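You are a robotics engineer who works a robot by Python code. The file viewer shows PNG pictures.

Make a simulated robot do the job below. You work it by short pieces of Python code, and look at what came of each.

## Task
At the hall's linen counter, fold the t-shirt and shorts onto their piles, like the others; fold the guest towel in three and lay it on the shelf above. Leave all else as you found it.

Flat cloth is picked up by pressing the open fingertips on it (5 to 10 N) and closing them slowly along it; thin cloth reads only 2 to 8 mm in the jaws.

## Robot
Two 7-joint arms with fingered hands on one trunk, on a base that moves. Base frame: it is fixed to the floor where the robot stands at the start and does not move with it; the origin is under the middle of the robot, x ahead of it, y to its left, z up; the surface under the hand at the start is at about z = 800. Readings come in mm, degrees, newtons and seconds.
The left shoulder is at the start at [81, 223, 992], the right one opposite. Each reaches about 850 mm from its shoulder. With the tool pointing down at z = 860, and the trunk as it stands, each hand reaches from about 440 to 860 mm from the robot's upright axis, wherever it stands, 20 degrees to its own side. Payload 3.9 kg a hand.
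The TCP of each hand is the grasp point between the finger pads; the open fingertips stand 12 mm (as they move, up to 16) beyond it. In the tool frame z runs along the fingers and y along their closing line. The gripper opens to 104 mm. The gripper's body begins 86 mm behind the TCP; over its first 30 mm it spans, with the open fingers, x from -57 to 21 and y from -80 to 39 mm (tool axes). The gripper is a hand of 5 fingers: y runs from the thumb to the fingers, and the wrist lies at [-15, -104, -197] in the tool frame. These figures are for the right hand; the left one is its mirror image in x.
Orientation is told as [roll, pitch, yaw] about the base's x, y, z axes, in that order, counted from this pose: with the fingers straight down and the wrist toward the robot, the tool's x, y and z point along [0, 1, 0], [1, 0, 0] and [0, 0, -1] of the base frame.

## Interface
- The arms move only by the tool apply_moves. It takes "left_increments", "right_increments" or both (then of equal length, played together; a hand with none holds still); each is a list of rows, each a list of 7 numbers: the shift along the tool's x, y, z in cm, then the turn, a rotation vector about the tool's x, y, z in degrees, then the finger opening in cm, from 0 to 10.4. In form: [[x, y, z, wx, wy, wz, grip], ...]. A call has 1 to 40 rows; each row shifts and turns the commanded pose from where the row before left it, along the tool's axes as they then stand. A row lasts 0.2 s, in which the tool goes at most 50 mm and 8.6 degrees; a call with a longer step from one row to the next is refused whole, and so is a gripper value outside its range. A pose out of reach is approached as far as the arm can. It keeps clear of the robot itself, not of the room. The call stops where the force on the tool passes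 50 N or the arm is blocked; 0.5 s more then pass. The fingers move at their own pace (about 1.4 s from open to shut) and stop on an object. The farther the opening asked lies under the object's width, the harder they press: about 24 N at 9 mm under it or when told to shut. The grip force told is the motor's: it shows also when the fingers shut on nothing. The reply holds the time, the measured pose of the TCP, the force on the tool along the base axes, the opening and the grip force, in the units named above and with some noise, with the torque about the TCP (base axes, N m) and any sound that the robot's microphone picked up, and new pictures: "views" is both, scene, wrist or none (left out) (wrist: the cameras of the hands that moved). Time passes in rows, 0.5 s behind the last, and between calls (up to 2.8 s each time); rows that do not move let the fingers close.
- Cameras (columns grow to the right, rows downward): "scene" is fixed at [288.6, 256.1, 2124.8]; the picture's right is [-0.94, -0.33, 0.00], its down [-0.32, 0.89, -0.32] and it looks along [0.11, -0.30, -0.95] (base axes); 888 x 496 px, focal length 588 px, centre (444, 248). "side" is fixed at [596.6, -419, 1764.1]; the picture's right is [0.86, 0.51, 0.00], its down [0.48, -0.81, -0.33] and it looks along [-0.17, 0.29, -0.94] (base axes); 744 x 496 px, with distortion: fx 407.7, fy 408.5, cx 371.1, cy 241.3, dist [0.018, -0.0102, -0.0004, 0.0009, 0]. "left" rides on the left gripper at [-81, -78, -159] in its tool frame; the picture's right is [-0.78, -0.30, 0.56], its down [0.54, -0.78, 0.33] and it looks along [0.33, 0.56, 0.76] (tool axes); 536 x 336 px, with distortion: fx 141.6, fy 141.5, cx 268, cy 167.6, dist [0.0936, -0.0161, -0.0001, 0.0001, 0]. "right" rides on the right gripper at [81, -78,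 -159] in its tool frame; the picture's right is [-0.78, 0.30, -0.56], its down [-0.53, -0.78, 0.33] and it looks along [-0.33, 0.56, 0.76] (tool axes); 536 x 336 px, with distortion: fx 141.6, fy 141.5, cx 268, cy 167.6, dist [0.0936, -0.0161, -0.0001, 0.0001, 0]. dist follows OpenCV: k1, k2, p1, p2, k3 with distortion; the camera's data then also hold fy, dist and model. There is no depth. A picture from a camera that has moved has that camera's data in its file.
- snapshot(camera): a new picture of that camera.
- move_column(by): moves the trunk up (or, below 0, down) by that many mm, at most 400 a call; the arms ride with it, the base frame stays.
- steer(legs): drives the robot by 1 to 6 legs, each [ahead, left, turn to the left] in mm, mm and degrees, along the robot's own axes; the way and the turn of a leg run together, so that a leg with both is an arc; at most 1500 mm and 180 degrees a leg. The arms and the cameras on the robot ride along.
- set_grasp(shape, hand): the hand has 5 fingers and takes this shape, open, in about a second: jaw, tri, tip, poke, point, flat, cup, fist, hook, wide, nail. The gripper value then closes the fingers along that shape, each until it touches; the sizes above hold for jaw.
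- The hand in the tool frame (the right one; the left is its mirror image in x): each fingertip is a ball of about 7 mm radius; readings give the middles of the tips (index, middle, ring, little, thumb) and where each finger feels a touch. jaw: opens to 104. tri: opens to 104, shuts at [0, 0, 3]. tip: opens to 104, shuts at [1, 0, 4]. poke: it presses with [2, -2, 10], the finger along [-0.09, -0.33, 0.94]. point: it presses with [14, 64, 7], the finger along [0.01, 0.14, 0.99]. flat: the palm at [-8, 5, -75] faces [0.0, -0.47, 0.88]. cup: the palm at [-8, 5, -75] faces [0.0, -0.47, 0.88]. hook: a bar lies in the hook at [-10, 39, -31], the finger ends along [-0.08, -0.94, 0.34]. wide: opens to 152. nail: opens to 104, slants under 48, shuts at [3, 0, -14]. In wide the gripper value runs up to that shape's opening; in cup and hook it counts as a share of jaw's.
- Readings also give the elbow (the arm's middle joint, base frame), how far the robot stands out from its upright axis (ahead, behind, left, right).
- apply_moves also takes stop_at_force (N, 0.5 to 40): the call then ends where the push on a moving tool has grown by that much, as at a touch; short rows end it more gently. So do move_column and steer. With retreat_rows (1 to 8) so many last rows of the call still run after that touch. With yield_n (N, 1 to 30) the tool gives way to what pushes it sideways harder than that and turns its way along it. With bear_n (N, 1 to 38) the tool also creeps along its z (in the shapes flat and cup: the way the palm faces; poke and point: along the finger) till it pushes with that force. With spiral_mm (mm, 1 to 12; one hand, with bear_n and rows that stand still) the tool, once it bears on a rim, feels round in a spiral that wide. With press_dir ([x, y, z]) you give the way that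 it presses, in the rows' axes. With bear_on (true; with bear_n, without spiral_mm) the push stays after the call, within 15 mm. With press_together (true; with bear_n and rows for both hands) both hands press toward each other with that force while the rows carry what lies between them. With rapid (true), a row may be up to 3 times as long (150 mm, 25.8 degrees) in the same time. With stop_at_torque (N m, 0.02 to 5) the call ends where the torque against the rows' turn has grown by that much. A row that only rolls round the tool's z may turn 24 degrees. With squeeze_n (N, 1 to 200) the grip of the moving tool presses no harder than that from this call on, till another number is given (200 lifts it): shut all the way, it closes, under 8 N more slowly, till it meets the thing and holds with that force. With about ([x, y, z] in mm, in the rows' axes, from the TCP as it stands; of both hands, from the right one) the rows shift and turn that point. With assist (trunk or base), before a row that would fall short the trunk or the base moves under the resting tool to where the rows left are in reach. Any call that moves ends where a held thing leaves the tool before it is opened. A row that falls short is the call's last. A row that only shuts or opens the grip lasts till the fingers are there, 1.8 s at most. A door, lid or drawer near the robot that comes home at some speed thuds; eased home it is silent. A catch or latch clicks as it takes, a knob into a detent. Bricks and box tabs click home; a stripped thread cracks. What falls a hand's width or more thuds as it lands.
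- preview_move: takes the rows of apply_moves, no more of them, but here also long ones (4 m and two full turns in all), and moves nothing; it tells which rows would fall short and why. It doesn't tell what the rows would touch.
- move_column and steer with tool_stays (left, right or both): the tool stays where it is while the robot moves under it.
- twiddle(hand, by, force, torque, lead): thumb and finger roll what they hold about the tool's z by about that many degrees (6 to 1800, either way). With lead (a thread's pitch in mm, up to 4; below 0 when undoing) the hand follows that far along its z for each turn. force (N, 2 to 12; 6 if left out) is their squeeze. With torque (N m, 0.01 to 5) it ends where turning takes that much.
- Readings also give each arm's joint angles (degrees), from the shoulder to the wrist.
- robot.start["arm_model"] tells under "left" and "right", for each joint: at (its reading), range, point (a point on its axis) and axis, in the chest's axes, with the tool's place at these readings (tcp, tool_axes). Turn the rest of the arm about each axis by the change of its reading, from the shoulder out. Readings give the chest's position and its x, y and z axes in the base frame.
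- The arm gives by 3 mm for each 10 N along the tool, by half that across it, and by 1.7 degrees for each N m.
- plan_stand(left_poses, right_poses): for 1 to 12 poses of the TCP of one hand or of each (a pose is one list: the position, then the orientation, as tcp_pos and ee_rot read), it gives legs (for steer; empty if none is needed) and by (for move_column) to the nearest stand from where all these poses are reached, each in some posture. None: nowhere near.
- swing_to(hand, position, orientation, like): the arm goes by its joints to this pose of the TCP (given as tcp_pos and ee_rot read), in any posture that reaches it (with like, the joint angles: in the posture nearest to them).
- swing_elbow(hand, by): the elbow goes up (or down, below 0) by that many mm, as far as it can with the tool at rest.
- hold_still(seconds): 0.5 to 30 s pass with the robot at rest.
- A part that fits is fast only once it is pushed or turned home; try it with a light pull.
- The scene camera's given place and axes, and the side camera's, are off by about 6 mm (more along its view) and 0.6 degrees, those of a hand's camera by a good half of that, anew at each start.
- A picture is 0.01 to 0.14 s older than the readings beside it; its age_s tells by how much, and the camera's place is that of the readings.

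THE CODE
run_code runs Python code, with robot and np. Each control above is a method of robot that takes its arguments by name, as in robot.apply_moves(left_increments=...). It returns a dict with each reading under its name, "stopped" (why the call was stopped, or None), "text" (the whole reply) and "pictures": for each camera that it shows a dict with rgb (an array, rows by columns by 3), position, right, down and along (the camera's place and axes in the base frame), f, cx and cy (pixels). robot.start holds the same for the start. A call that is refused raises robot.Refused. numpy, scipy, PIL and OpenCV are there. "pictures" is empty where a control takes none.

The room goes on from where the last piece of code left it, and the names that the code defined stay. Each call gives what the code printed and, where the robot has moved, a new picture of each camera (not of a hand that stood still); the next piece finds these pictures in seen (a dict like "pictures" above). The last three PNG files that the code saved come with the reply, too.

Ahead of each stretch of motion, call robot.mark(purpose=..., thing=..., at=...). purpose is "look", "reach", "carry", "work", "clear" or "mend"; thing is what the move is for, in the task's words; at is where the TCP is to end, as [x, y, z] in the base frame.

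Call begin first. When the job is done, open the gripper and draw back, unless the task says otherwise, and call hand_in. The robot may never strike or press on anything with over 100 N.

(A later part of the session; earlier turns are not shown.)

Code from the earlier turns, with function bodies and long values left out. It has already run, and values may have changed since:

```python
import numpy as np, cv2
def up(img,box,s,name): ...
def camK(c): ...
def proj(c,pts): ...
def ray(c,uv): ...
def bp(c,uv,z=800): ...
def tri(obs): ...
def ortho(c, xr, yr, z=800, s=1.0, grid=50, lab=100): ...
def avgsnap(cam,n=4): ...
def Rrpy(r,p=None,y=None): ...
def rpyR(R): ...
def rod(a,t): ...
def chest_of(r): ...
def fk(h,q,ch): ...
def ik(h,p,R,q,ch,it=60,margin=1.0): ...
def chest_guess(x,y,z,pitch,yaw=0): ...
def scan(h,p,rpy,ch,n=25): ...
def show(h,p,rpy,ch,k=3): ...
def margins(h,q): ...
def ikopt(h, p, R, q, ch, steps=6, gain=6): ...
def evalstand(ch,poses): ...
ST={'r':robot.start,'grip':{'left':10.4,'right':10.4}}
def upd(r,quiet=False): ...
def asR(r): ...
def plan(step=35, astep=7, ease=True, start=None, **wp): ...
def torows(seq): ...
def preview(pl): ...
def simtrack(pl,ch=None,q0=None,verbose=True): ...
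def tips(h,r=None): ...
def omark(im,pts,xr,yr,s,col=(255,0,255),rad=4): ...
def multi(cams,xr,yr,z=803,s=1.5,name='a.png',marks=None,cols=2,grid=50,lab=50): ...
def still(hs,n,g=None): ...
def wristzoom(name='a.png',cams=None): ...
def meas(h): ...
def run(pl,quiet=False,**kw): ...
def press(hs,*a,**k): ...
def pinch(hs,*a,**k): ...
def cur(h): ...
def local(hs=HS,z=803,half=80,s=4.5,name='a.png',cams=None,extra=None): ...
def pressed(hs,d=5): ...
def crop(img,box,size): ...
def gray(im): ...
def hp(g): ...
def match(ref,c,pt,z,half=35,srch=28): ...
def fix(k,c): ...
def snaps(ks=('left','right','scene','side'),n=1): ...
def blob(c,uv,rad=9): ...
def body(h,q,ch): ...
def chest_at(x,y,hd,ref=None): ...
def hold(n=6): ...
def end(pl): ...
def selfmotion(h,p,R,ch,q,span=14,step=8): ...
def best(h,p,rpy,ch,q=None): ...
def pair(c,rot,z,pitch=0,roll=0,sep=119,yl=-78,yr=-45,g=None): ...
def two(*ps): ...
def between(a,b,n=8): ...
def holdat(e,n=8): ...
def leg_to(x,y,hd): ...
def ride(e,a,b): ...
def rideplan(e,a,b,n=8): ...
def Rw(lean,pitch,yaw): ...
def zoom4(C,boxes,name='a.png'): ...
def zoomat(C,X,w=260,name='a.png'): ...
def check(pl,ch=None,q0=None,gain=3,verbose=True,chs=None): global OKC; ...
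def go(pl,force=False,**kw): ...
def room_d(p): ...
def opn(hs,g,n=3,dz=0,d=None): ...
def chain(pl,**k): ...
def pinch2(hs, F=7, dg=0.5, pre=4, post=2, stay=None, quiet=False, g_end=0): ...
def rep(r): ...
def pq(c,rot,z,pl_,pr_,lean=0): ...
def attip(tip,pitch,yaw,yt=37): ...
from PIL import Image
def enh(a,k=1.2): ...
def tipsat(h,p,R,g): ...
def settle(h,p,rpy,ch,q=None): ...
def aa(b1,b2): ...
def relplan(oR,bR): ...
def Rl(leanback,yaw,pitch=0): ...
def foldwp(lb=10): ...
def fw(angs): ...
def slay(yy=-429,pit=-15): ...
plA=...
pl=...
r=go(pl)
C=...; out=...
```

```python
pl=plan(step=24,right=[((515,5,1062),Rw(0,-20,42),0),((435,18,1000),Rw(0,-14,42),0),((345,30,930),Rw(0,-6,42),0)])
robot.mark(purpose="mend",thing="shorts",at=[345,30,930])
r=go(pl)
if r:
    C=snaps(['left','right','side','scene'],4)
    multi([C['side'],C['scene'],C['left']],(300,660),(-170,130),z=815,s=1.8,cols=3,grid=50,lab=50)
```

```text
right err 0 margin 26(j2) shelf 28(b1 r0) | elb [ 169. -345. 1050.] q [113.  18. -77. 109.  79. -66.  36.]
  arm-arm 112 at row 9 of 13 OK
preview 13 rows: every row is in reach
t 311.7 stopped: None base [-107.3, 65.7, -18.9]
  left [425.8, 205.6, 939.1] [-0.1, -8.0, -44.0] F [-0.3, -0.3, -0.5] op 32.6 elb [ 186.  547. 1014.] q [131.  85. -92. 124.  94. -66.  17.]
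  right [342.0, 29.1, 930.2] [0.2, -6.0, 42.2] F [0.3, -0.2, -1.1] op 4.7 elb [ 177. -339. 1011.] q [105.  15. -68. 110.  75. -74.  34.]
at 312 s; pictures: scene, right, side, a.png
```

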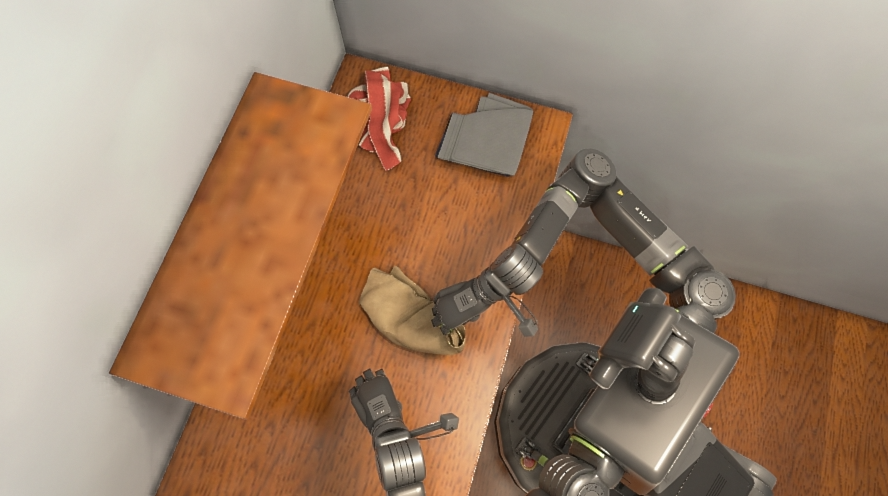

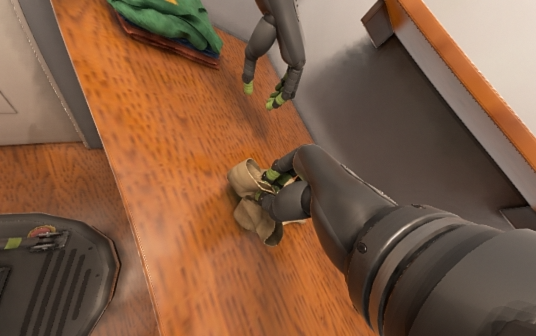

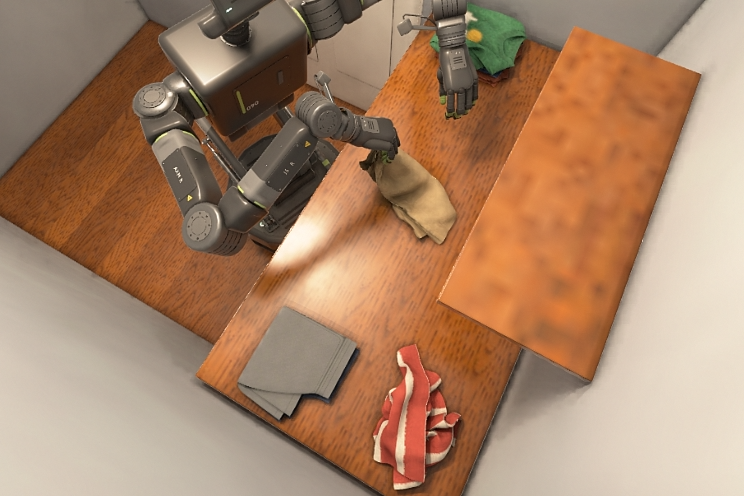

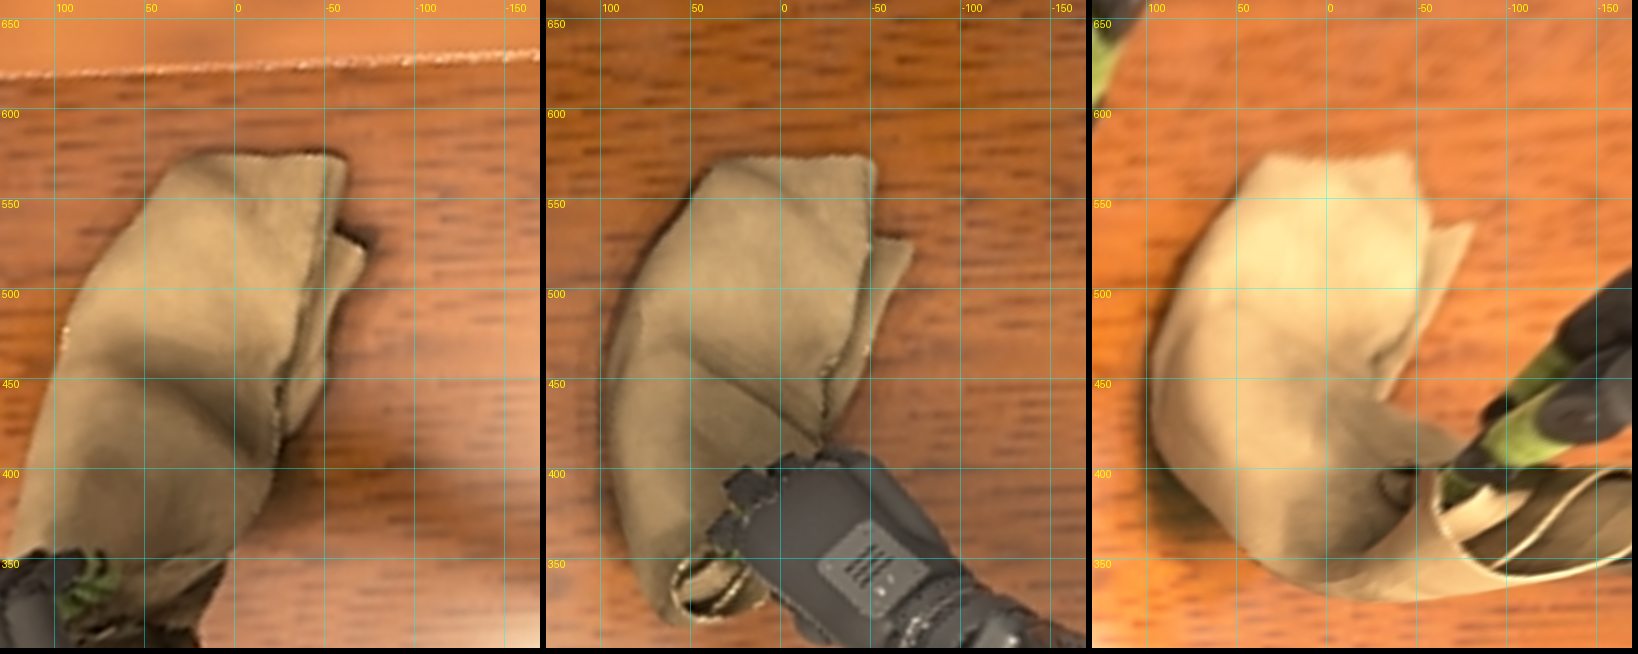

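```python
C=snaps(['left','side','scene'],10)
out=Image.new('RGB',(1700,1200))
out.paste(crop(C['side']['rgb'],(355,140,470,255),(850,850)),(0,0))
out.paste(crop(C['scene']['rgb'],(350,250,475,365),(850,782)),(850,0))
out.paste(crop(C['left']['rgb'],(270,20,400,130),(500,423)),(900,780));out.save('b.png')
```

```text
at 312 s; pictures: b.png
```

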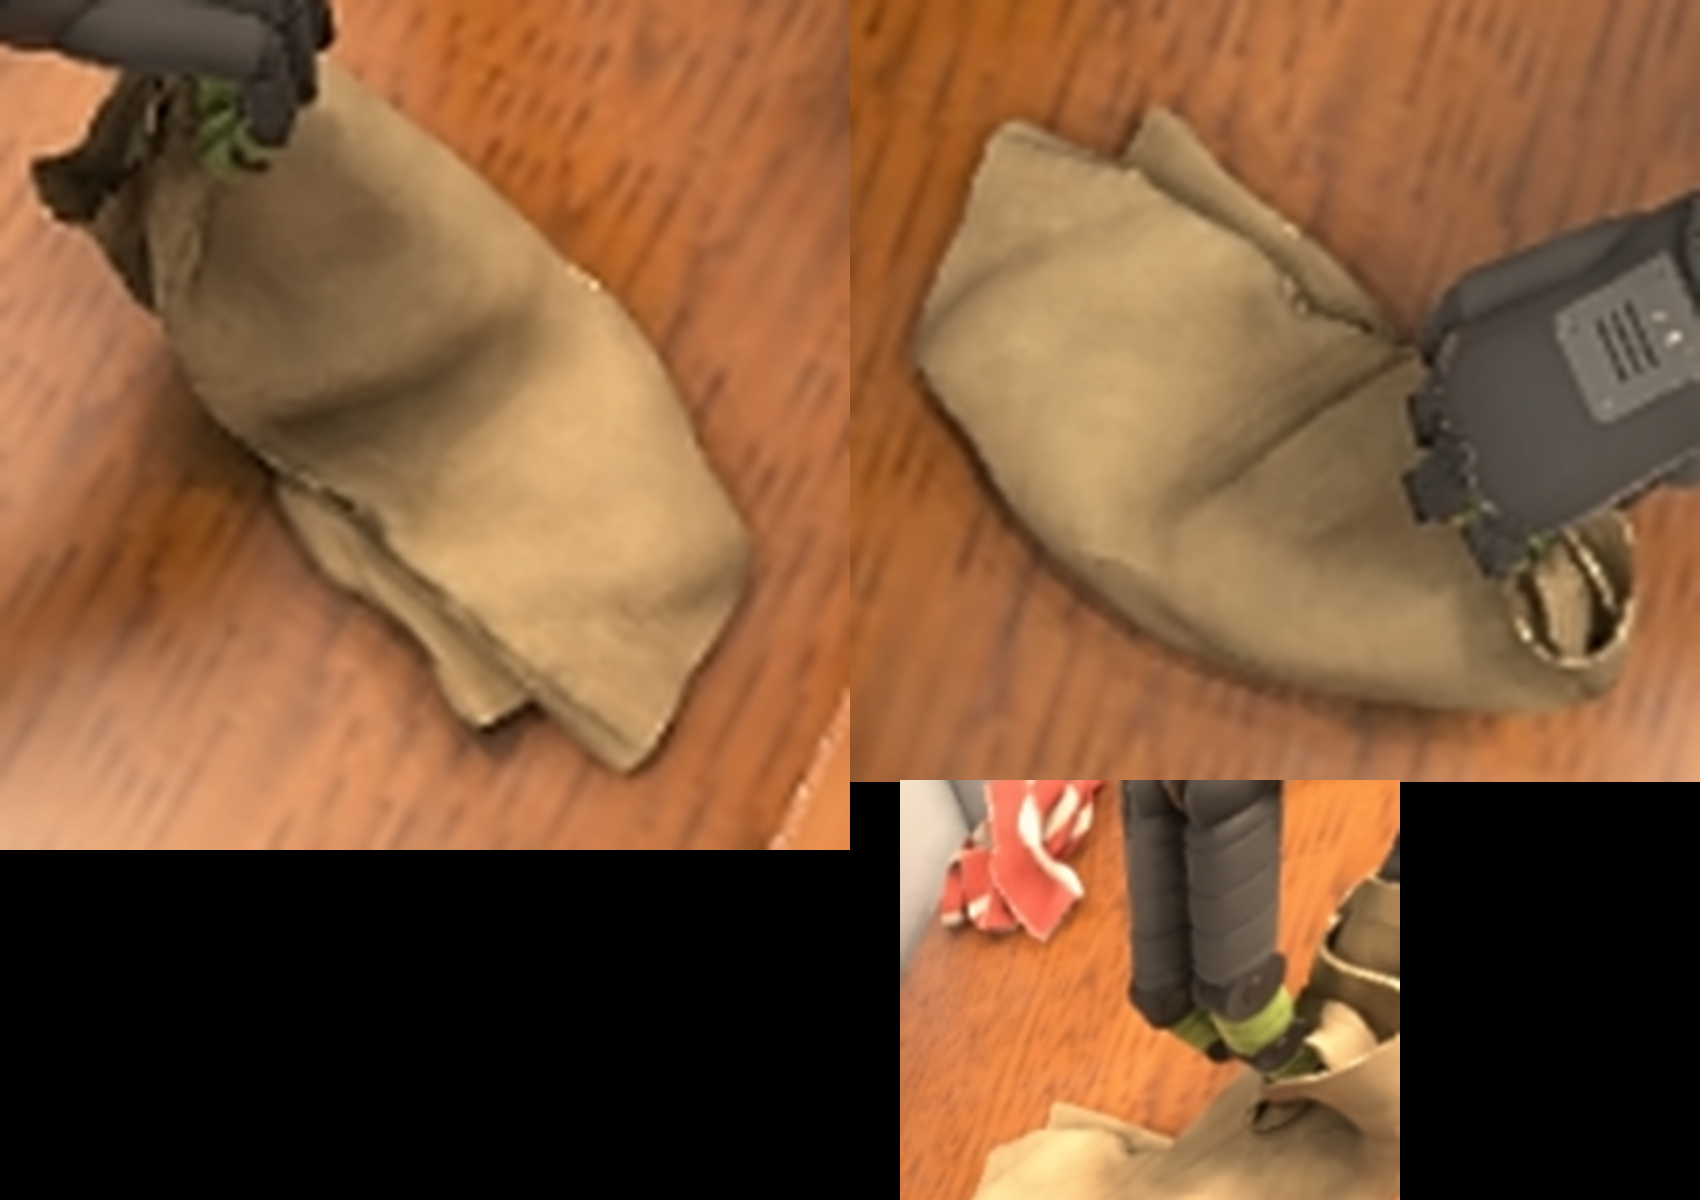

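```python
pl=plan(step=30,right=[((305,30,850),Rw(0,0,42),0),((303,28,846),Rw(0,0,42),4.4),((303,28,848),Rw(0,0,42),4.4),((300,-20,925),Rw(0,0,48),4.4),((330,-170,910),Rw(0,0,62),4.4)],
        left=[((470,170,935),Rl(3,-55),4.4),((485,155,932),Rl(4,-60),4.4),((500,135,930),Rl(5,-65),4.4),((535,60,910),Rl(8,-80),4.4),((548,-36,848),Rl(10,-95),4.4)])
# let the fingers open before rising
robot.mark(purpose="mend",thing="shorts",at=[548,-36,848])
k=int(np.argmin([np.linalg.norm(a[0]-[303,28,847]) for a in pl['right']]))
for h in pl: pl[h]=pl[h][:k+1]+[(pl[h][k][0],pl[h][k][1],4.4)]*2+pl[h][k+1:]
r=go(pl)
if r:
    C=snaps(['left','side','scene'],3)
    local(['left'],z=810,half=75,s=4,name='a.png',cams=C)
```

```text
left err 0 margin 21(j4) lw 21(b16 r0) shelf 28(b11 r11) | elb [365. 311. 997.] q [104.  32. -80.  72. 102. -65. -42.]
right err 0 margin 26(j4)  | elb [  70. -448. 1009.] q [106.  43. -72. 103. 108. -74. -19.]
  arm-arm 122 at row 0 of 17 OK
preview 17 rows: every row is in reach
t 315.7 stopped: None base [-107.3, 65.7, -18.9]
  left [548.5, -37.3, 847.5] [10.0, 1.2, -94.8] F [-0.4, -0.7, -0.5] op 43.2 elb [ 360.  313. 1030.] q [111.  33. -92.  73. 111. -59. -44.]
  right [330.8, -169.2, 913.3] [0.1, -0.2, 62.1] F [-0.5, -0.7, -0.1] op 45.1 elb [  84. -441.  970.] q [ 96.  39. -58. 103. 101. -82. -17.]
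at 316 s; pictures: scene, right, left, side, a.png
```

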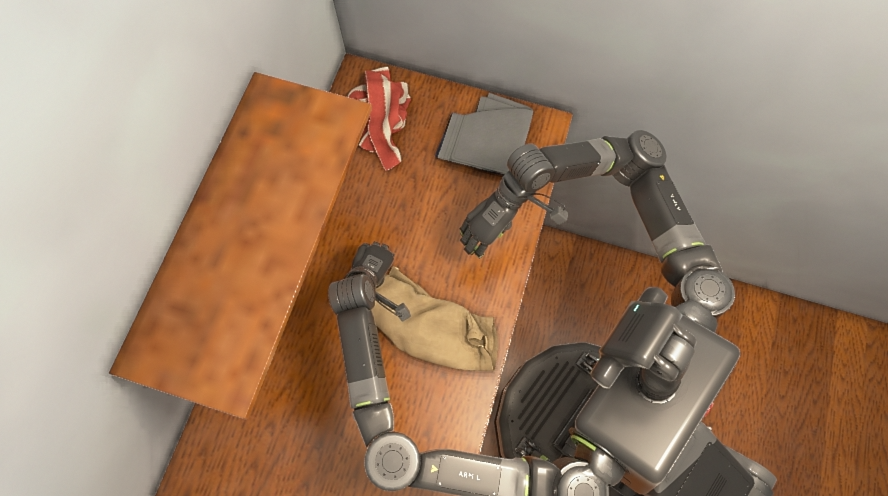

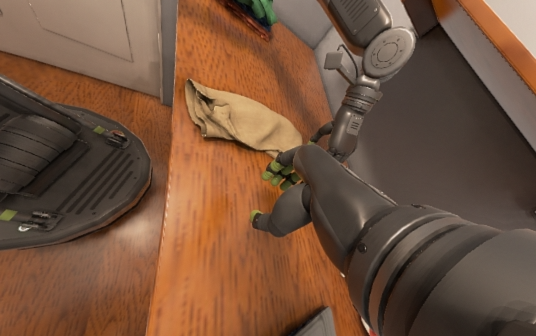

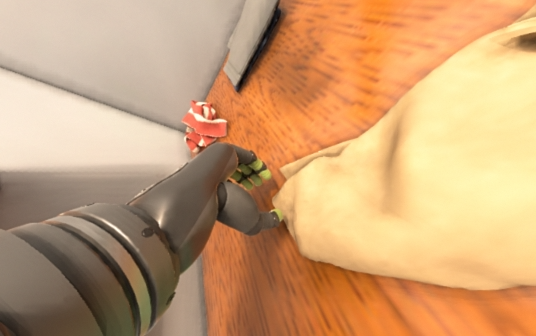

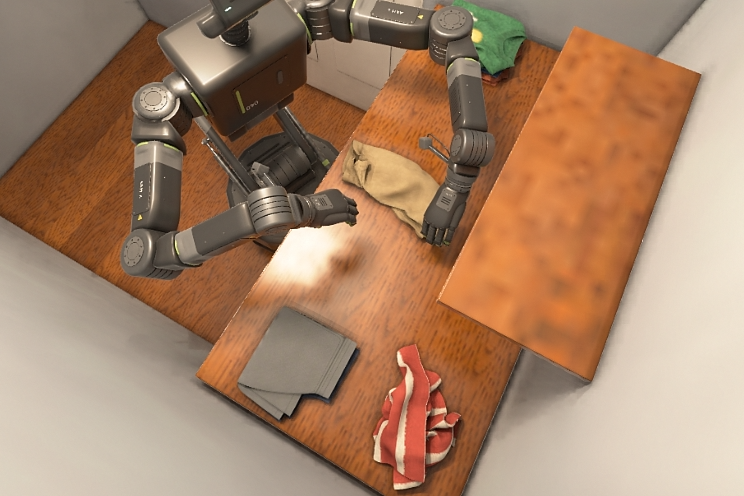

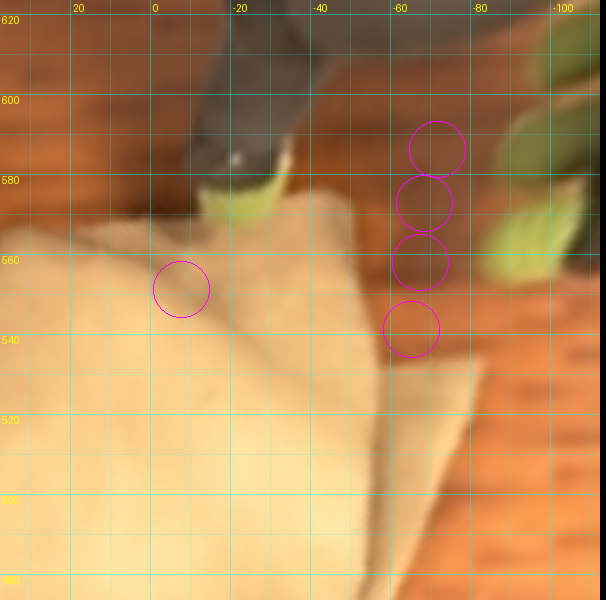

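```python
robot.mark(purpose="mend",thing="shorts",at=[551,-25,813])
r=go(plan(step=25,left=[((550,-40,820),Rl(5,-93),4.2)]),force=True,quiet=True)
r=pinch2(['left'],F=7,pre=4,stay={'left':-1})
print(r['left_opening'])
st=pressed(['left']);st['right']=meas('right')
pl=plan(step=24,start=st,left=[((542,-5,870),Rl(10,-92),0),((520,70,925),Rl(15,-90),0),((490,170,930),Rl(15,-90),0)],
       right=[((350,-170,912),Rl(2,64),4.4),((400,-160,905),Rl(5,70),4.4),((455,-120,890),Rl(8,78),4.4)])
robot.mark(purpose="mend",thing="shorts",at=[490,170,930])
check(pl)
r=go(pl,force=True) if r['left_opening']>1.5 else None
if r:
    print(r['left_opening'])
    C=snaps(['left','right','side','scene'],3)
    multi([C['side'],C['scene'],C['right']],(240,620),(-130,220),z=812,s=1.6,cols=3,grid=50,lab=50)
```

```text
left err 0 margin 52(j5)  | elb [ 365.  302. 1007.] q [106.  31. -90.  68. 112. -61. -44.]
  arm-arm 153 at row 0 of 2 OK
preview 2 rows: every row is in reach
t 320.2 stopped: None base [-107.3, 65.6, -18.9]
  left [550.6, -25.3, 813.9] [5.2, -0.2, -93.2] F [0.5, -1.6, 6.2] op 0.0 elb [ 362.  317. 1008.] q [106.  34. -90.  70. 113. -60. -46.]
  right [330.4, -169.4, 913.3] [-0.1, -0.2, 62.0] F [0.0, -1.1, 0.4] op 45.1 elb [  84. -441.  970.] q [ 96.  39. -58. 103. 101. -82. -17.]
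0.0
left err 0 margin 43(j6) shelf 32(b11 r5) | elb [ 267.  489. 1019.] q [111.  68. -76. 101. 109. -72. -42.]
right err 0 margin 34(j6)  | elb [ 163. -362. 1001.] q [104.  20. -72.  72. 107. -74. -49.]
  arm-arm 133 at row 5 of 14 OK
at 320 s; pictures: scene, left, side
```

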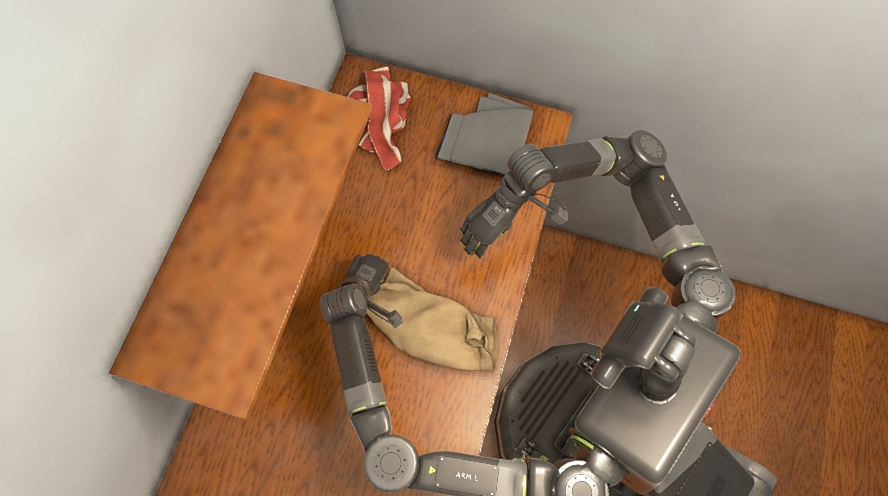

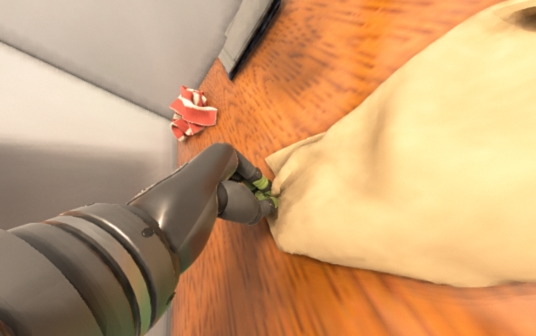

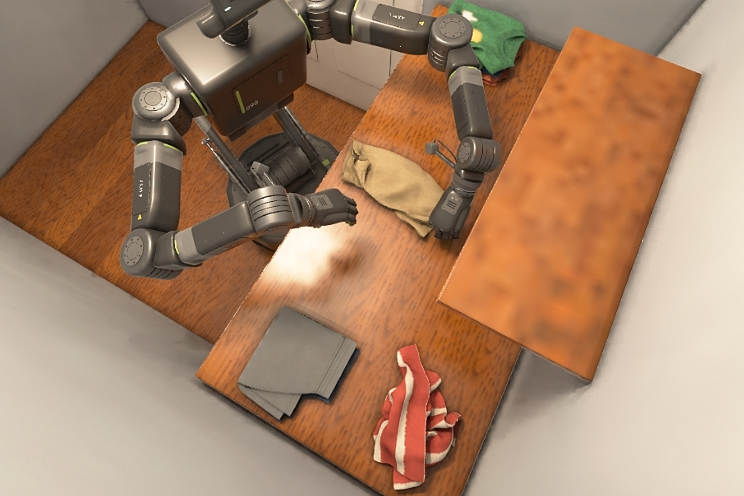

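```python
C=snaps(['left','right','side'],6)
out=Image.new('RGB',(1600,700))
out.paste(crop(C['left']['rgb'],(235,140,335,240),(700,700)),(0,0))
out.paste(crop(C['side']['rgb'],(405,190,475,260),(700,700)),(720,0));out.save('b.png')
print(ST['r']['left_fingertips'],ST['r'].get('left_touch'))
```

```text
[[-7.3, 2.3, 4.7], [10.8, 0.4, 4.8], [27.2, -0.2, 0.3], [42.1, 2.7, -13.2], [-0.5, -13.4, 3.0]] [[-9.1, 13.1, 11.9], None, None, None, None]
at 320 s; pictures: b.png
```

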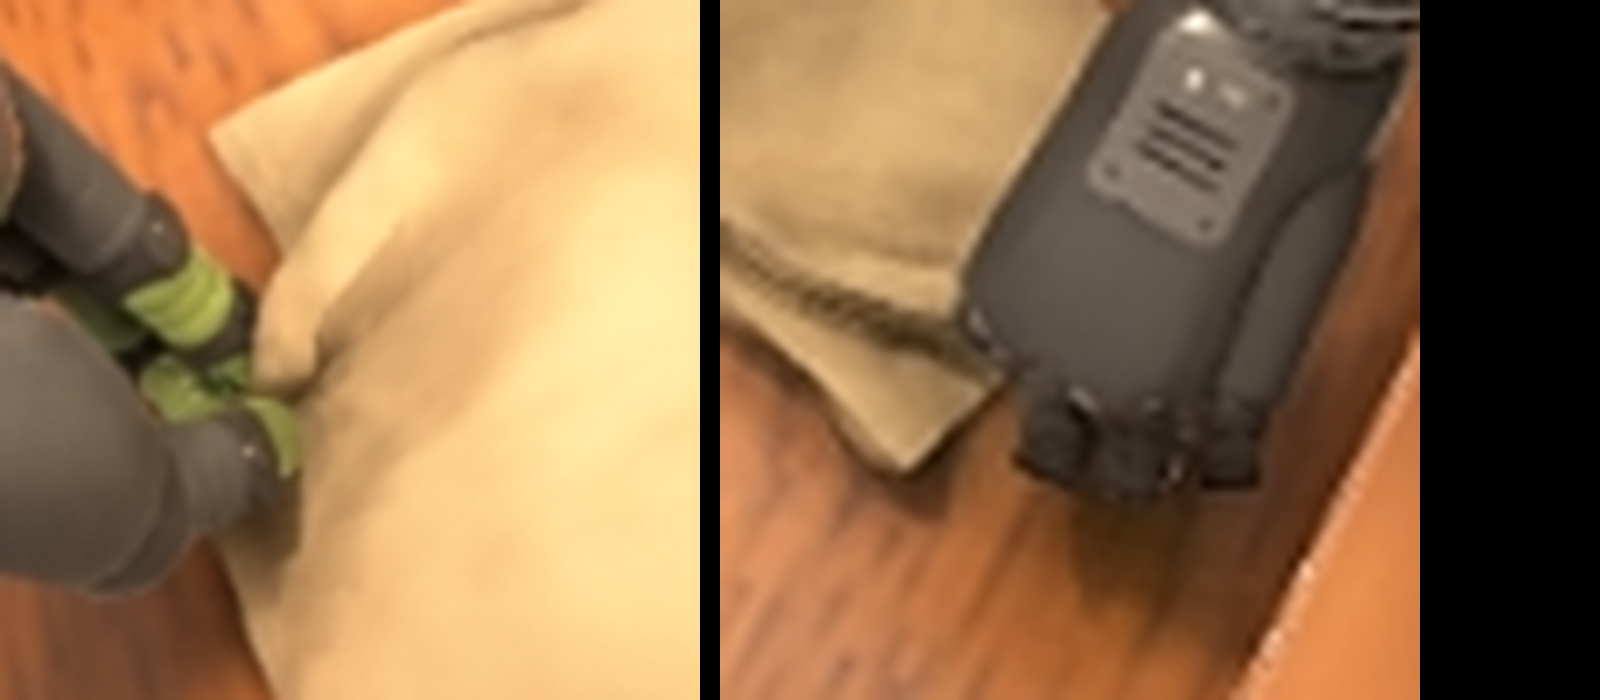

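```python
robot.mark(purpose="mend",thing="shorts",at=[538,-34,842])
pl=plan(step=12,start=pressed(['left']),left=[((549,-27,832),Rl(5,-90),4.8),((538,-34,842),Rl(3,-80),4.8)])
pl['left']+=[pl['left'][-1]]
r=go(pl,force=True,quiet=True)
C=snaps(['left','side'],3)
local(['left'],z=810,half=75,s=4,name='a.png',cams=C)
```

```text
left err 0 margin 52(j5) top 49(b2 r0) | elb [ 360.  325. 1012.] q [107.  35. -87.  77. 102. -59. -23.]
  arm-arm 149 at row 5 of 7 OK
preview 7 rows: every row is in reach
at 322 s; pictures: scene, left, side, a.png
```

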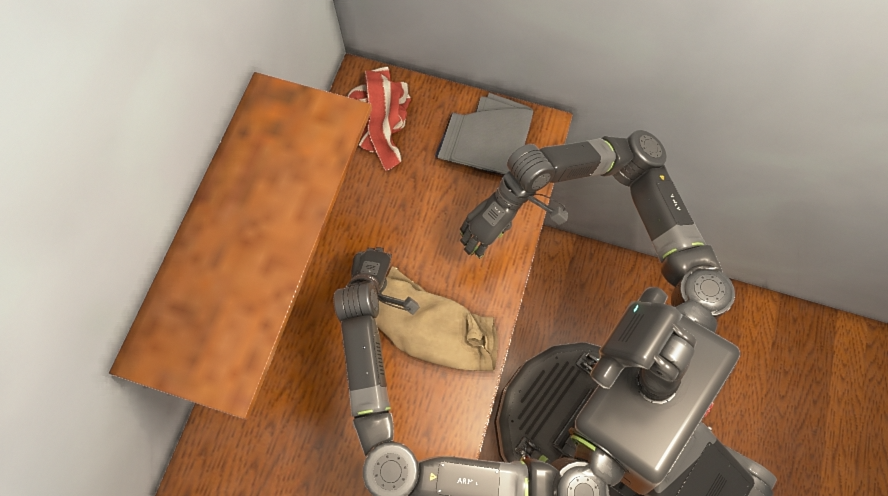

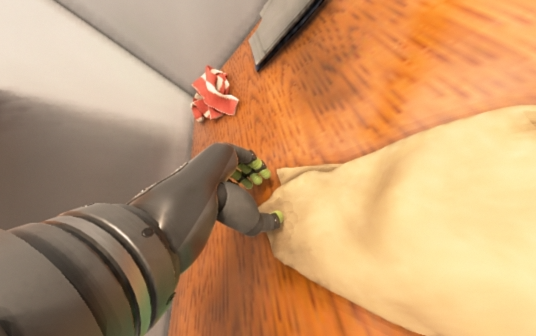

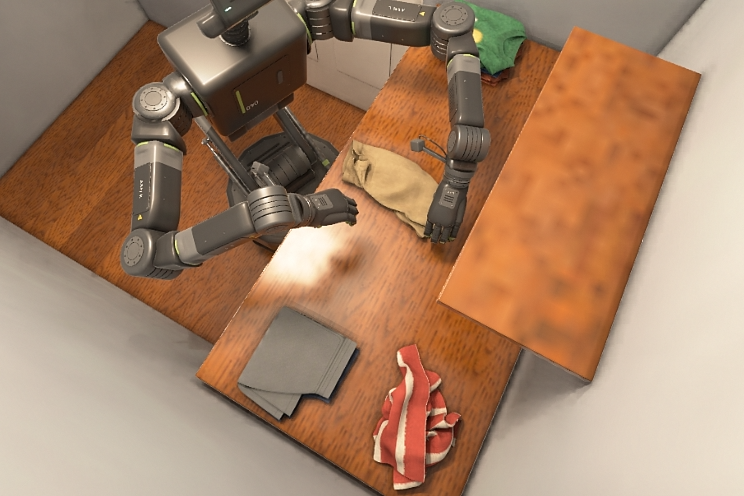

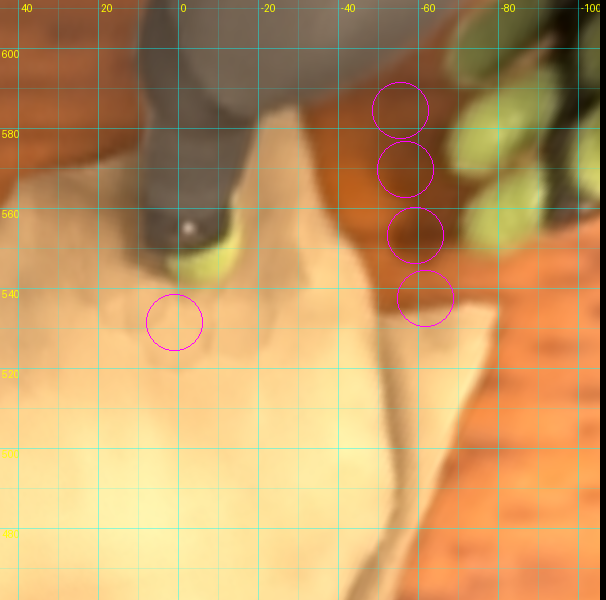

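```python
robot.mark(purpose="mend",thing="shorts",at=[541,-28,814])
r=go(plan(step=25,left=[((541,-28,820),Rl(0,-76),4.8)]),force=True,quiet=True)
r=pinch(['left'],F=8)
print(r['left_opening'])
st=pressed(['left']);st['right']=meas('right')
pl=plan(step=24,start=st,left=[((536,-10,870),Rl(8,-80),0),((515,70,925),Rl(15,-86),0),((490,160,930),Rl(15,-88),0)],
       right=[((350,-170,912),Rl(2,64),4.4),((400,-160,905),Rl(5,70),4.4),((450,-135,895),Rl(8,78),4.4)])
robot.mark(purpose="mend",thing="shorts",at=[490,160,930])
r=go(pl,force=True) if r['left_opening']>1.5 else None
if r:
    print(r['left_opening'])
    C=snaps(['left','right','side','scene'],3)
    multi([C['side'],C['scene'],C['right']],(240,620),(-130,220),z=812,s=1.6,cols=3,grid=50,lab=50)
```

```text
left err 0 margin 54(j3)  | elb [ 360.  328. 1015.] q [108.  36. -93.  76. 105. -55. -20.]
  arm-arm 150 at row 0 of 1 OK
preview 1 rows: every row is in reach
t 327.1 stopped: None base [-107.3, 65.7, -18.9]
  left [542.8, -28.8, 812.1] [0.2, -0.3, -76.3] F [-1.0, 0.0, 8.9] op 8.1 elb [ 357.  327. 1016.] q [108.  35. -95.  76. 106. -53. -21.]
  right [330.3, -169.0, 913.3] [0.0, -0.2, 62.2] F [-0.3, -0.3, -1.2] op 45.1 elb [  79. -438.  971.] q [ 96.  39. -59. 103. 101. -82. -17.]
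8.1
left err 0 margin 42(j4) shelf 47(b11 r5) | elb [ 270.  486. 1022.] q [112.  67. -77. 102. 107. -70. -38.]
right err 0 margin 34(j6)  | elb [ 156. -370. 1001.] q [103.  22. -71.  72. 108. -76. -50.]
  arm-arm 130 at row 5 of 13 OK
preview 13 rows: every row is in reach
t 330.4 stopped: None base [-107.3, 65.7, -18.9]
  left [488.9, 158.9, 931.0] [14.7, -0.4, -87.7] F [0.2, -0.6, 0.0] op 5.1 elb [ 265.  487. 1040.] q [122.  68. -89. 102. 111. -67. -39.]
  right [449.6, -134.3, 893.7] [-7.7, -1.4, 78.0] F [0.1, 0.0, 0.3] op 45.1 elb [ 161. -358.  971.] q [ 97.  20. -60.  73.  98. -82. -48.]
5.1
at 330 s; pictures: scene, right, left, side, a.png
```

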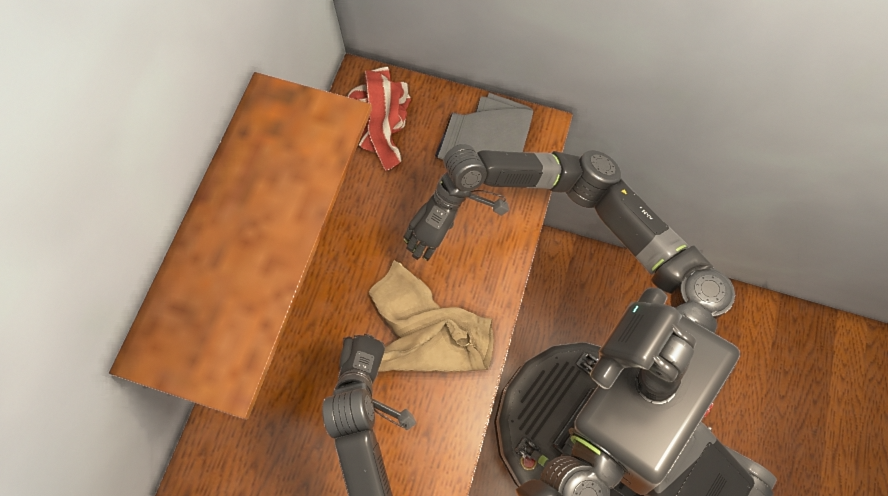

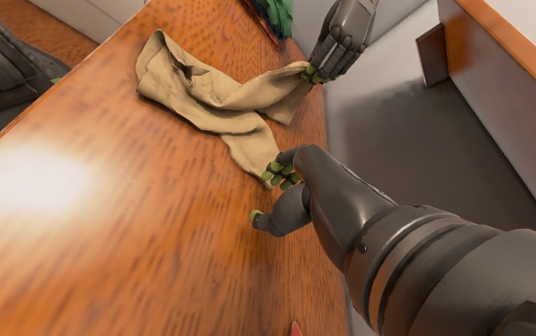

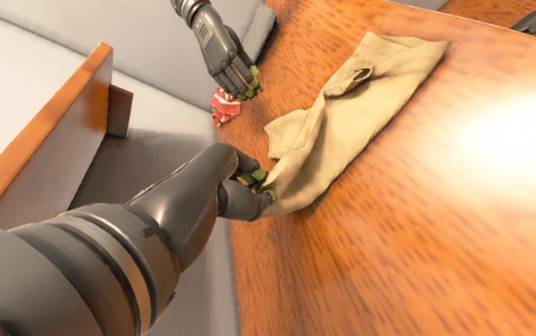

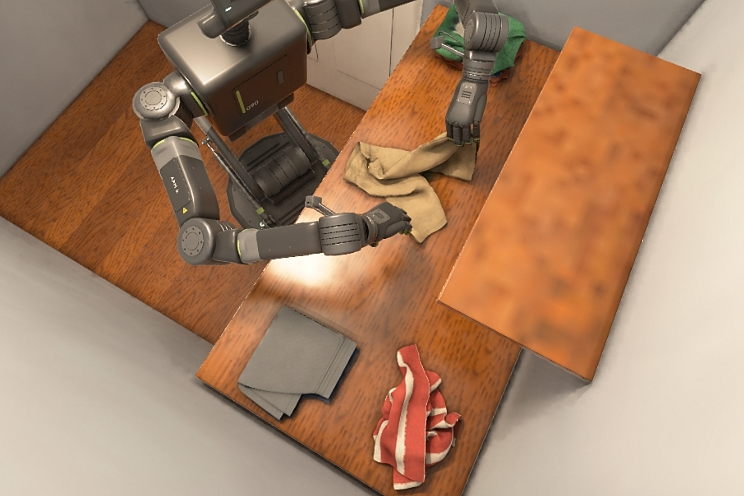

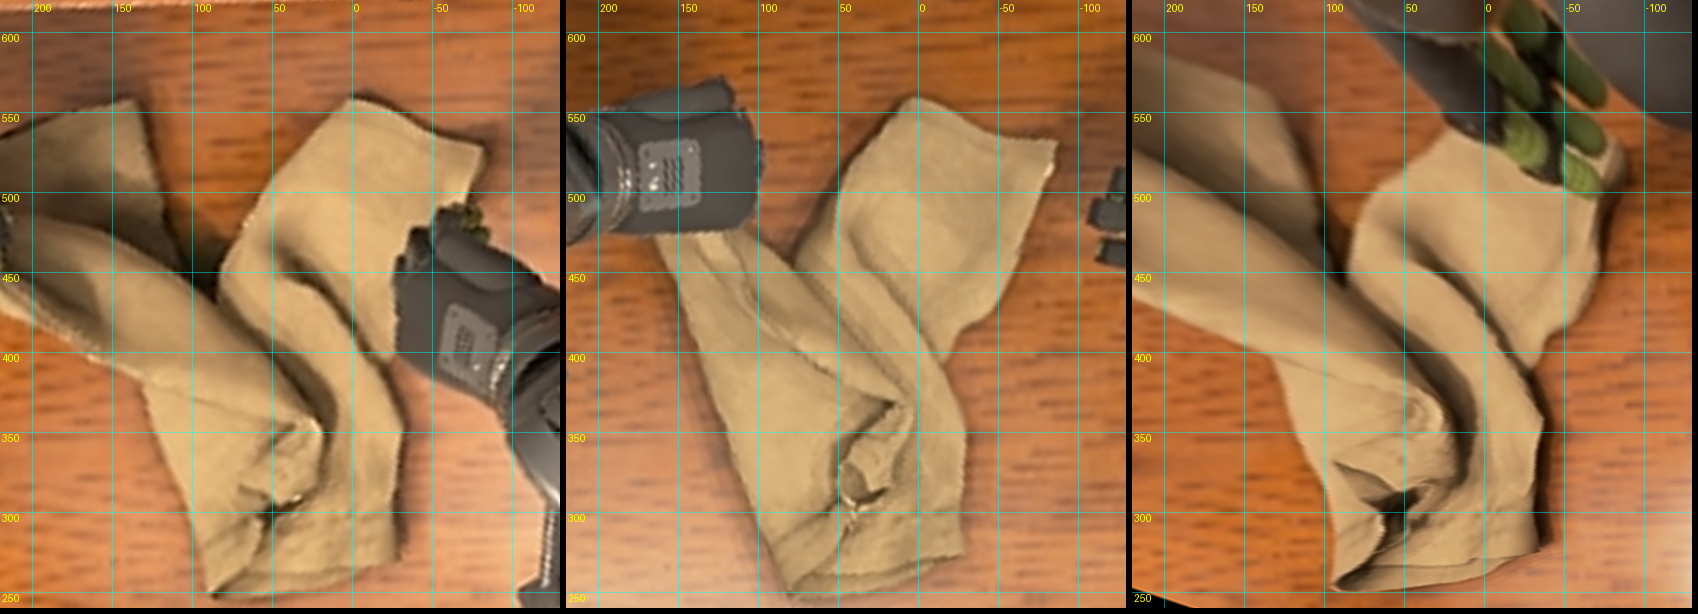

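```python
robot.mark(purpose="mend",thing="shorts",at=[500,-52,836])
r=go(plan(right=[((490,-70,865),Rl(5,74),4.8),((500,-52,838),Rl(3,73),4.8)]),quiet=True)
if r:
    local(['right'],z=810,half=70,s=4,name='a.png',cams=snaps(['right'],2))
```

```text
right err 0 margin 28(j2)  | elb [ 204. -284.  977.] q [ 99.   5. -72.  55. 100. -73. -46.]
  arm-arm 131 at row 5 of 6 OK
preview 6 rows: every row is in reach
at 333 s; pictures: scene, right, side, a.png
```

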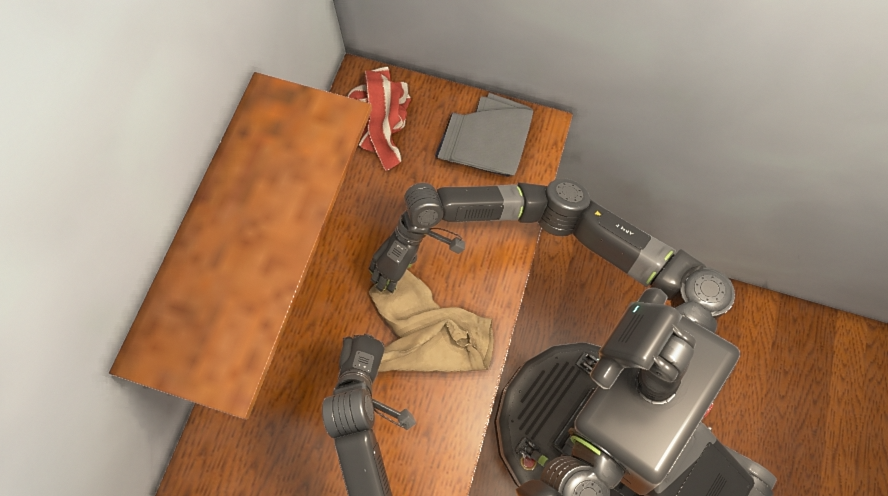

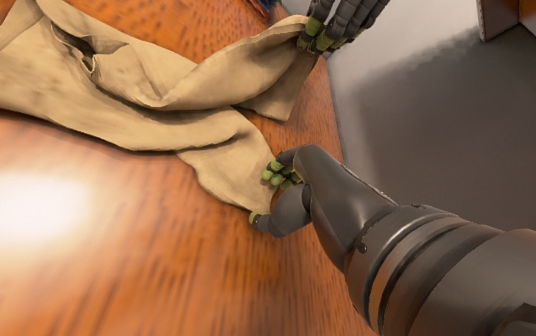

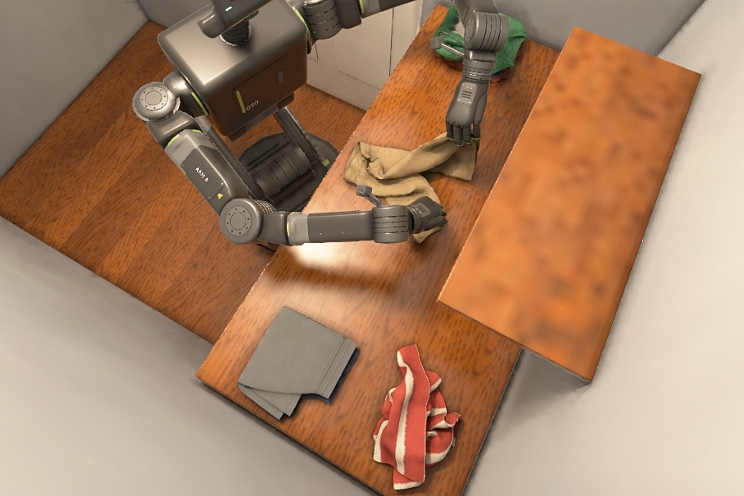

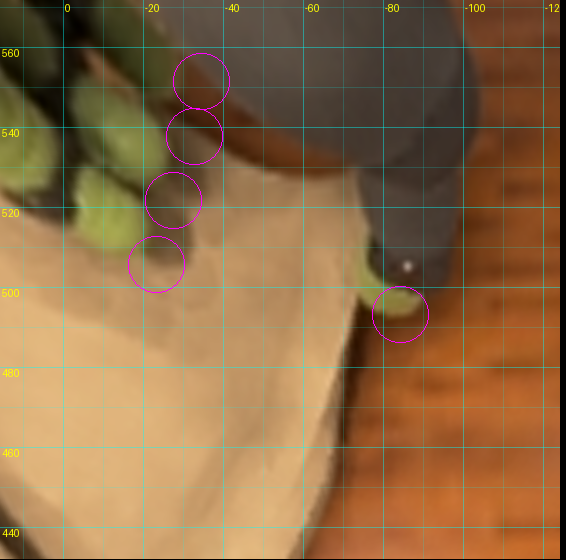

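```python
r=go(plan(step=25,right=[((499,-52,820),Rl(0,73),4.8)]),force=True,quiet=True)
r=pinch(['right'],F=8)
print(r['right_opening'])
b0=ST['r']['robot x, y, heading']
def trial(b1,yc,verbose=True):
    tgt={'left':(np.array([295,yc+172,1135.]),Rl(22,-85)),'right':(np.array([295,yc-172,1135.]),Rl(22,80))}
    pre=ride(tgt,b1,b0)
    st=pressed(['right']);st['left']=meas('left')
    p0=plan(step=28,start=st,left=[((480,165,960),Rl(16,-88),0),((410,150,1070),Rl(20,-96),0),(*pre['left'],0)],right=[((485,-75,890),Rl(8,72),0),((370,-150,1050),Rl(18,65),0),(*pre['right'],0)])
    Q=check(p0);ok=OKC
    Q=check(rideplan(pre,b0,b1,8),chs=between(b0,b1,8),q0=Q,gain=0);ok&=OKC
    p2=plan(start=tgt,left=[((300,yc+175,1075),Rl(22,-85),0),((430,yc+180,950),Rl(20,-85),0),((540,yc+182,850),Rl(15,-88),0),((572,yc+185,820),Rl(12,-88),0)],
                     right=[((300,yc-175,1075),Rl(22,80),0),((430,yc-180,950),Rl(20,80),0),((540,yc-182,850),Rl(15,80),0),((572,yc-185,820),Rl(12,80),0)])
    check(p2,ch=chest_at(*b1),q0=Q);ok&=OKC
    return ok,p0
for b1,yc in [((-95,-20,0),-25),((-95,0,0),-25)]:
    print(b1,yc);ok,p0=trial(b1,yc);print(ok)
```

```text
right err 0 margin 26(j2)  | elb [ 208. -270.  961.] q [ 96.   3. -67.  51.  96. -76. -47.]
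  arm-arm 138 at row 0 of 1 OK
preview 1 rows: every row is in reach
t 338.4 stopped: None base [-107.3, 65.6, -18.9]
  left [489.1, 159.0, 931.5] [14.7, -0.4, -87.7] F [0.3, -1.0, -0.5] op 5.1 elb [ 263.  485. 1040.] q [122.  68. -89. 102. 111. -67. -39.]
  right [498.0, -50.3, 812.5] [-0.1, -0.5, 73.2] F [0.0, 0.0, 8.4] op 7.3 elb [ 206. -271.  953.] q [ 94.   2. -65.  52.  94. -76. -47.]
7.3
(-95, -20, 0) -25
left err 0 margin 26(j6)  | elb [ 287.  437. 1110.] q [134.  54. -60. 107. 122. -89. -21.]
right err 0 margin 25(j6)  | elb [ -30. -471. 1098.] q [132.  56. -56. 108. 120. -90. -17.]
  arm-arm 142 at row 0 of 20 OK
left err 0 margin 26(j6)  | elb [ 158.  459. 1110.] q [134.  54. -60. 107. 122. -89. -21.]
right err 0 margin 25(j6) rw 28(b16 r7) | elb [ 152. -502. 1098.] q [132.  56. -56. 108. 120. -90. -17.]
  arm-arm 235 at row 7 of 8 OK
left err 0 margin 25(j4) pile 41(b16 r12) | elb [263. 375. 972.] q [ 98.  34. -74.  61. 108. -73. -69.]
right err 0 margin 24(j4) rw 3(b16 r3) | elb [ 250. -429.  966.] q [ 96.  38. -72.  66. 105. -68. -61.]
  arm-arm 237 at row 0 of 15 NOT OK
False
(-95, 0, 0) -25
left err 0 margin 26(j6)  | elb [ 293.  424. 1116.] q [135.  51. -60. 107. 121. -87. -18.]
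right err 0 margin 24(j6)  | elb [ -42. -476. 1092.] q [132.  59. -56. 107. 121. -91. -20.]
  arm-arm 142 at row 0 of 21 OK
left err 0 margin 28(j6)  | elb [ 168.  469. 1116.] q [135.  51. -60. 107. 121. -87. -18.]
right err 0 margin 24(j6) rw 39(b16 r6) | elb [ 142. -491. 1092.] q [132.  59. -56. 107. 121. -91. -20.]
  arm-arm 235 at row 2 of 8 OK
left err 0 margin 25(j4) pile 37(b16 r13) | elb [268. 387. 971.] q [ 98.  33. -74.  62. 107. -72. -67.]
right err 0 margin 25(j4) rw 15(b16 r3) | elb [ 245. -416.  966.] q [ 96.  40. -71.  65. 107. -70. -64.]
  arm-arm 237 at row 0 of 15 OK
True
at 338 s; pictures: scene, right, side
```

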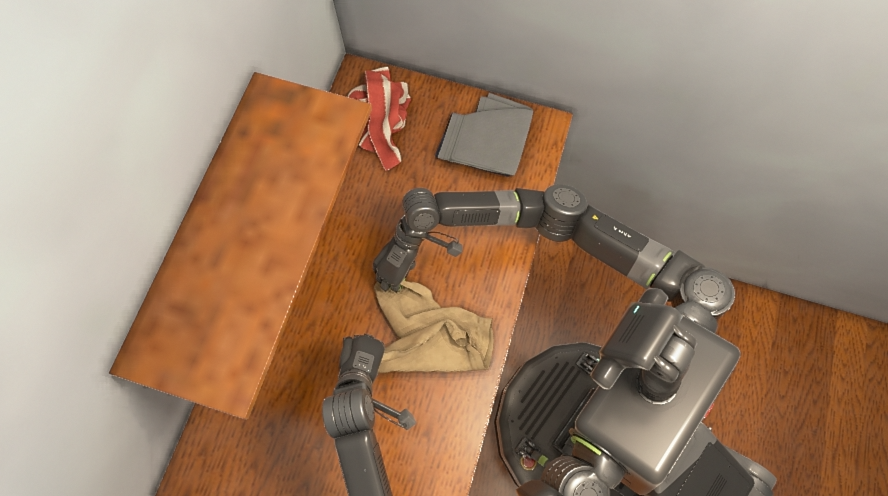

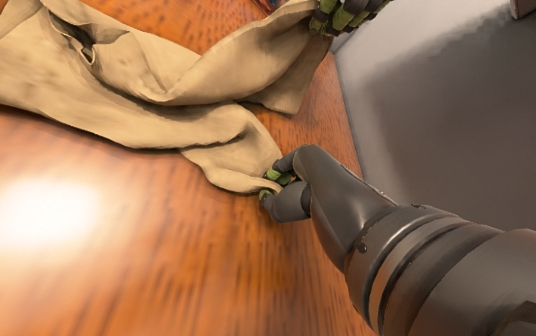

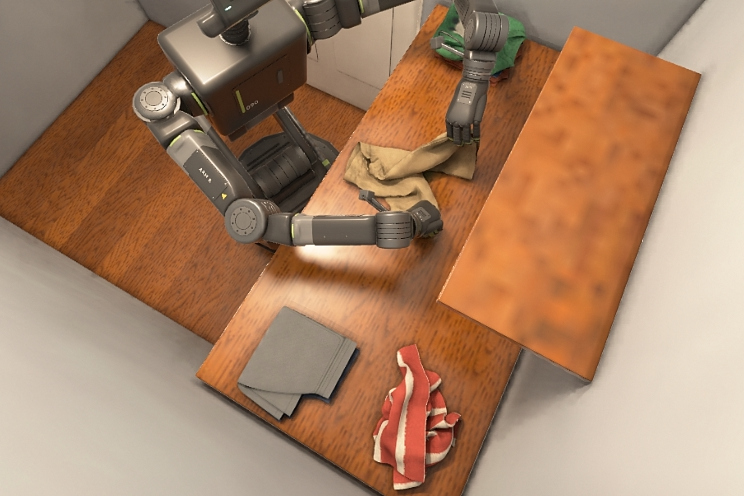

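```python
b1=(-110,10,0);yc=-10
ok,p0=trial(b1,yc)
if ok:
    robot.mark(purpose="mend",thing="shorts",at=[295,yc-172,1135])
    r=go(p0,quiet=True)
    print(r['stopped'],r['left_opening'],r['right_opening'])
    if not r['stopped']:
        r=upd(robot.steer(legs=[leg_to(*b1)]))
        C=snaps(['left','right'],3)
        out=Image.new('RGB',(1700,700))
        out.paste(crop(C['left']['rgb'],(230,20,536,272),(850,700)),(0,0))
        out.paste(crop(C['right']['rgb'],(0,20,306,272),(850,700)),(850,0));out.save('b.png')
```

```text
left err 0 margin 26(j6)  | elb [ 295.  423. 1115.] q [134.  51. -62. 105. 121. -87. -21.]
right err 0 margin 25(j6)  | elb [ -33. -473. 1094.] q [131.  57. -57. 106. 120. -90. -21.]
  arm-arm 142 at row 0 of 20 OK
left err 0 margin 28(j6)  | elb [ 154.  478. 1115.] q [134.  51. -62. 105. 121. -87. -21.]
right err 0 margin 25(j6)  | elb [ 135. -476. 1094.] q [131.  57. -57. 106. 120. -90. -21.]
  arm-arm 235 at row 5 of 8 OK
left err 0 margin 27(j4) pile 40(b16 r13) | elb [260. 383. 974.] q [ 99.  30. -74.  56. 108. -73. -70.]
right err 0 margin 26(j6) rw 31(b16 r3) | elb [ 241. -390.  969.] q [ 97.  37. -72.  60. 107. -70. -66.]
  arm-arm 237 at row 0 of 15 OK
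left err 0 margin 26(j6)  | elb [ 295.  423. 1115.] q [134.  51. -62. 105. 121. -87. -21.]
right err 0 margin 25(j6)  | elb [ -33. -473. 1094.] q [131.  57. -57. 106. 120. -90. -21.]
  arm-arm 142 at row 0 of 20 OK
preview 20 rows: every row is in reach
None 5.0 4.8
t 344.6 stopped: None base [-107.8, 13.1, -0.2]
  left [296.4, 157.6, 1134.1] [22.1, -1.8, -85.9] F [-0.2, -0.9, -0.6] op 5.0 elb [ 129.  483. 1132.] q [144.  54. -75. 106. 126. -81. -25.]
  right [290.8, -184.0, 1139.0] [-21.3, -3.3, 79.8] F [-0.7, 1.1, -0.6] op 4.8 elb [ 173. -458. 1076.] q [ 121.   50.  -40.  106.  114. -100.  -15.]
at 346 s; pictures: scene, right, left, side, b.png
```

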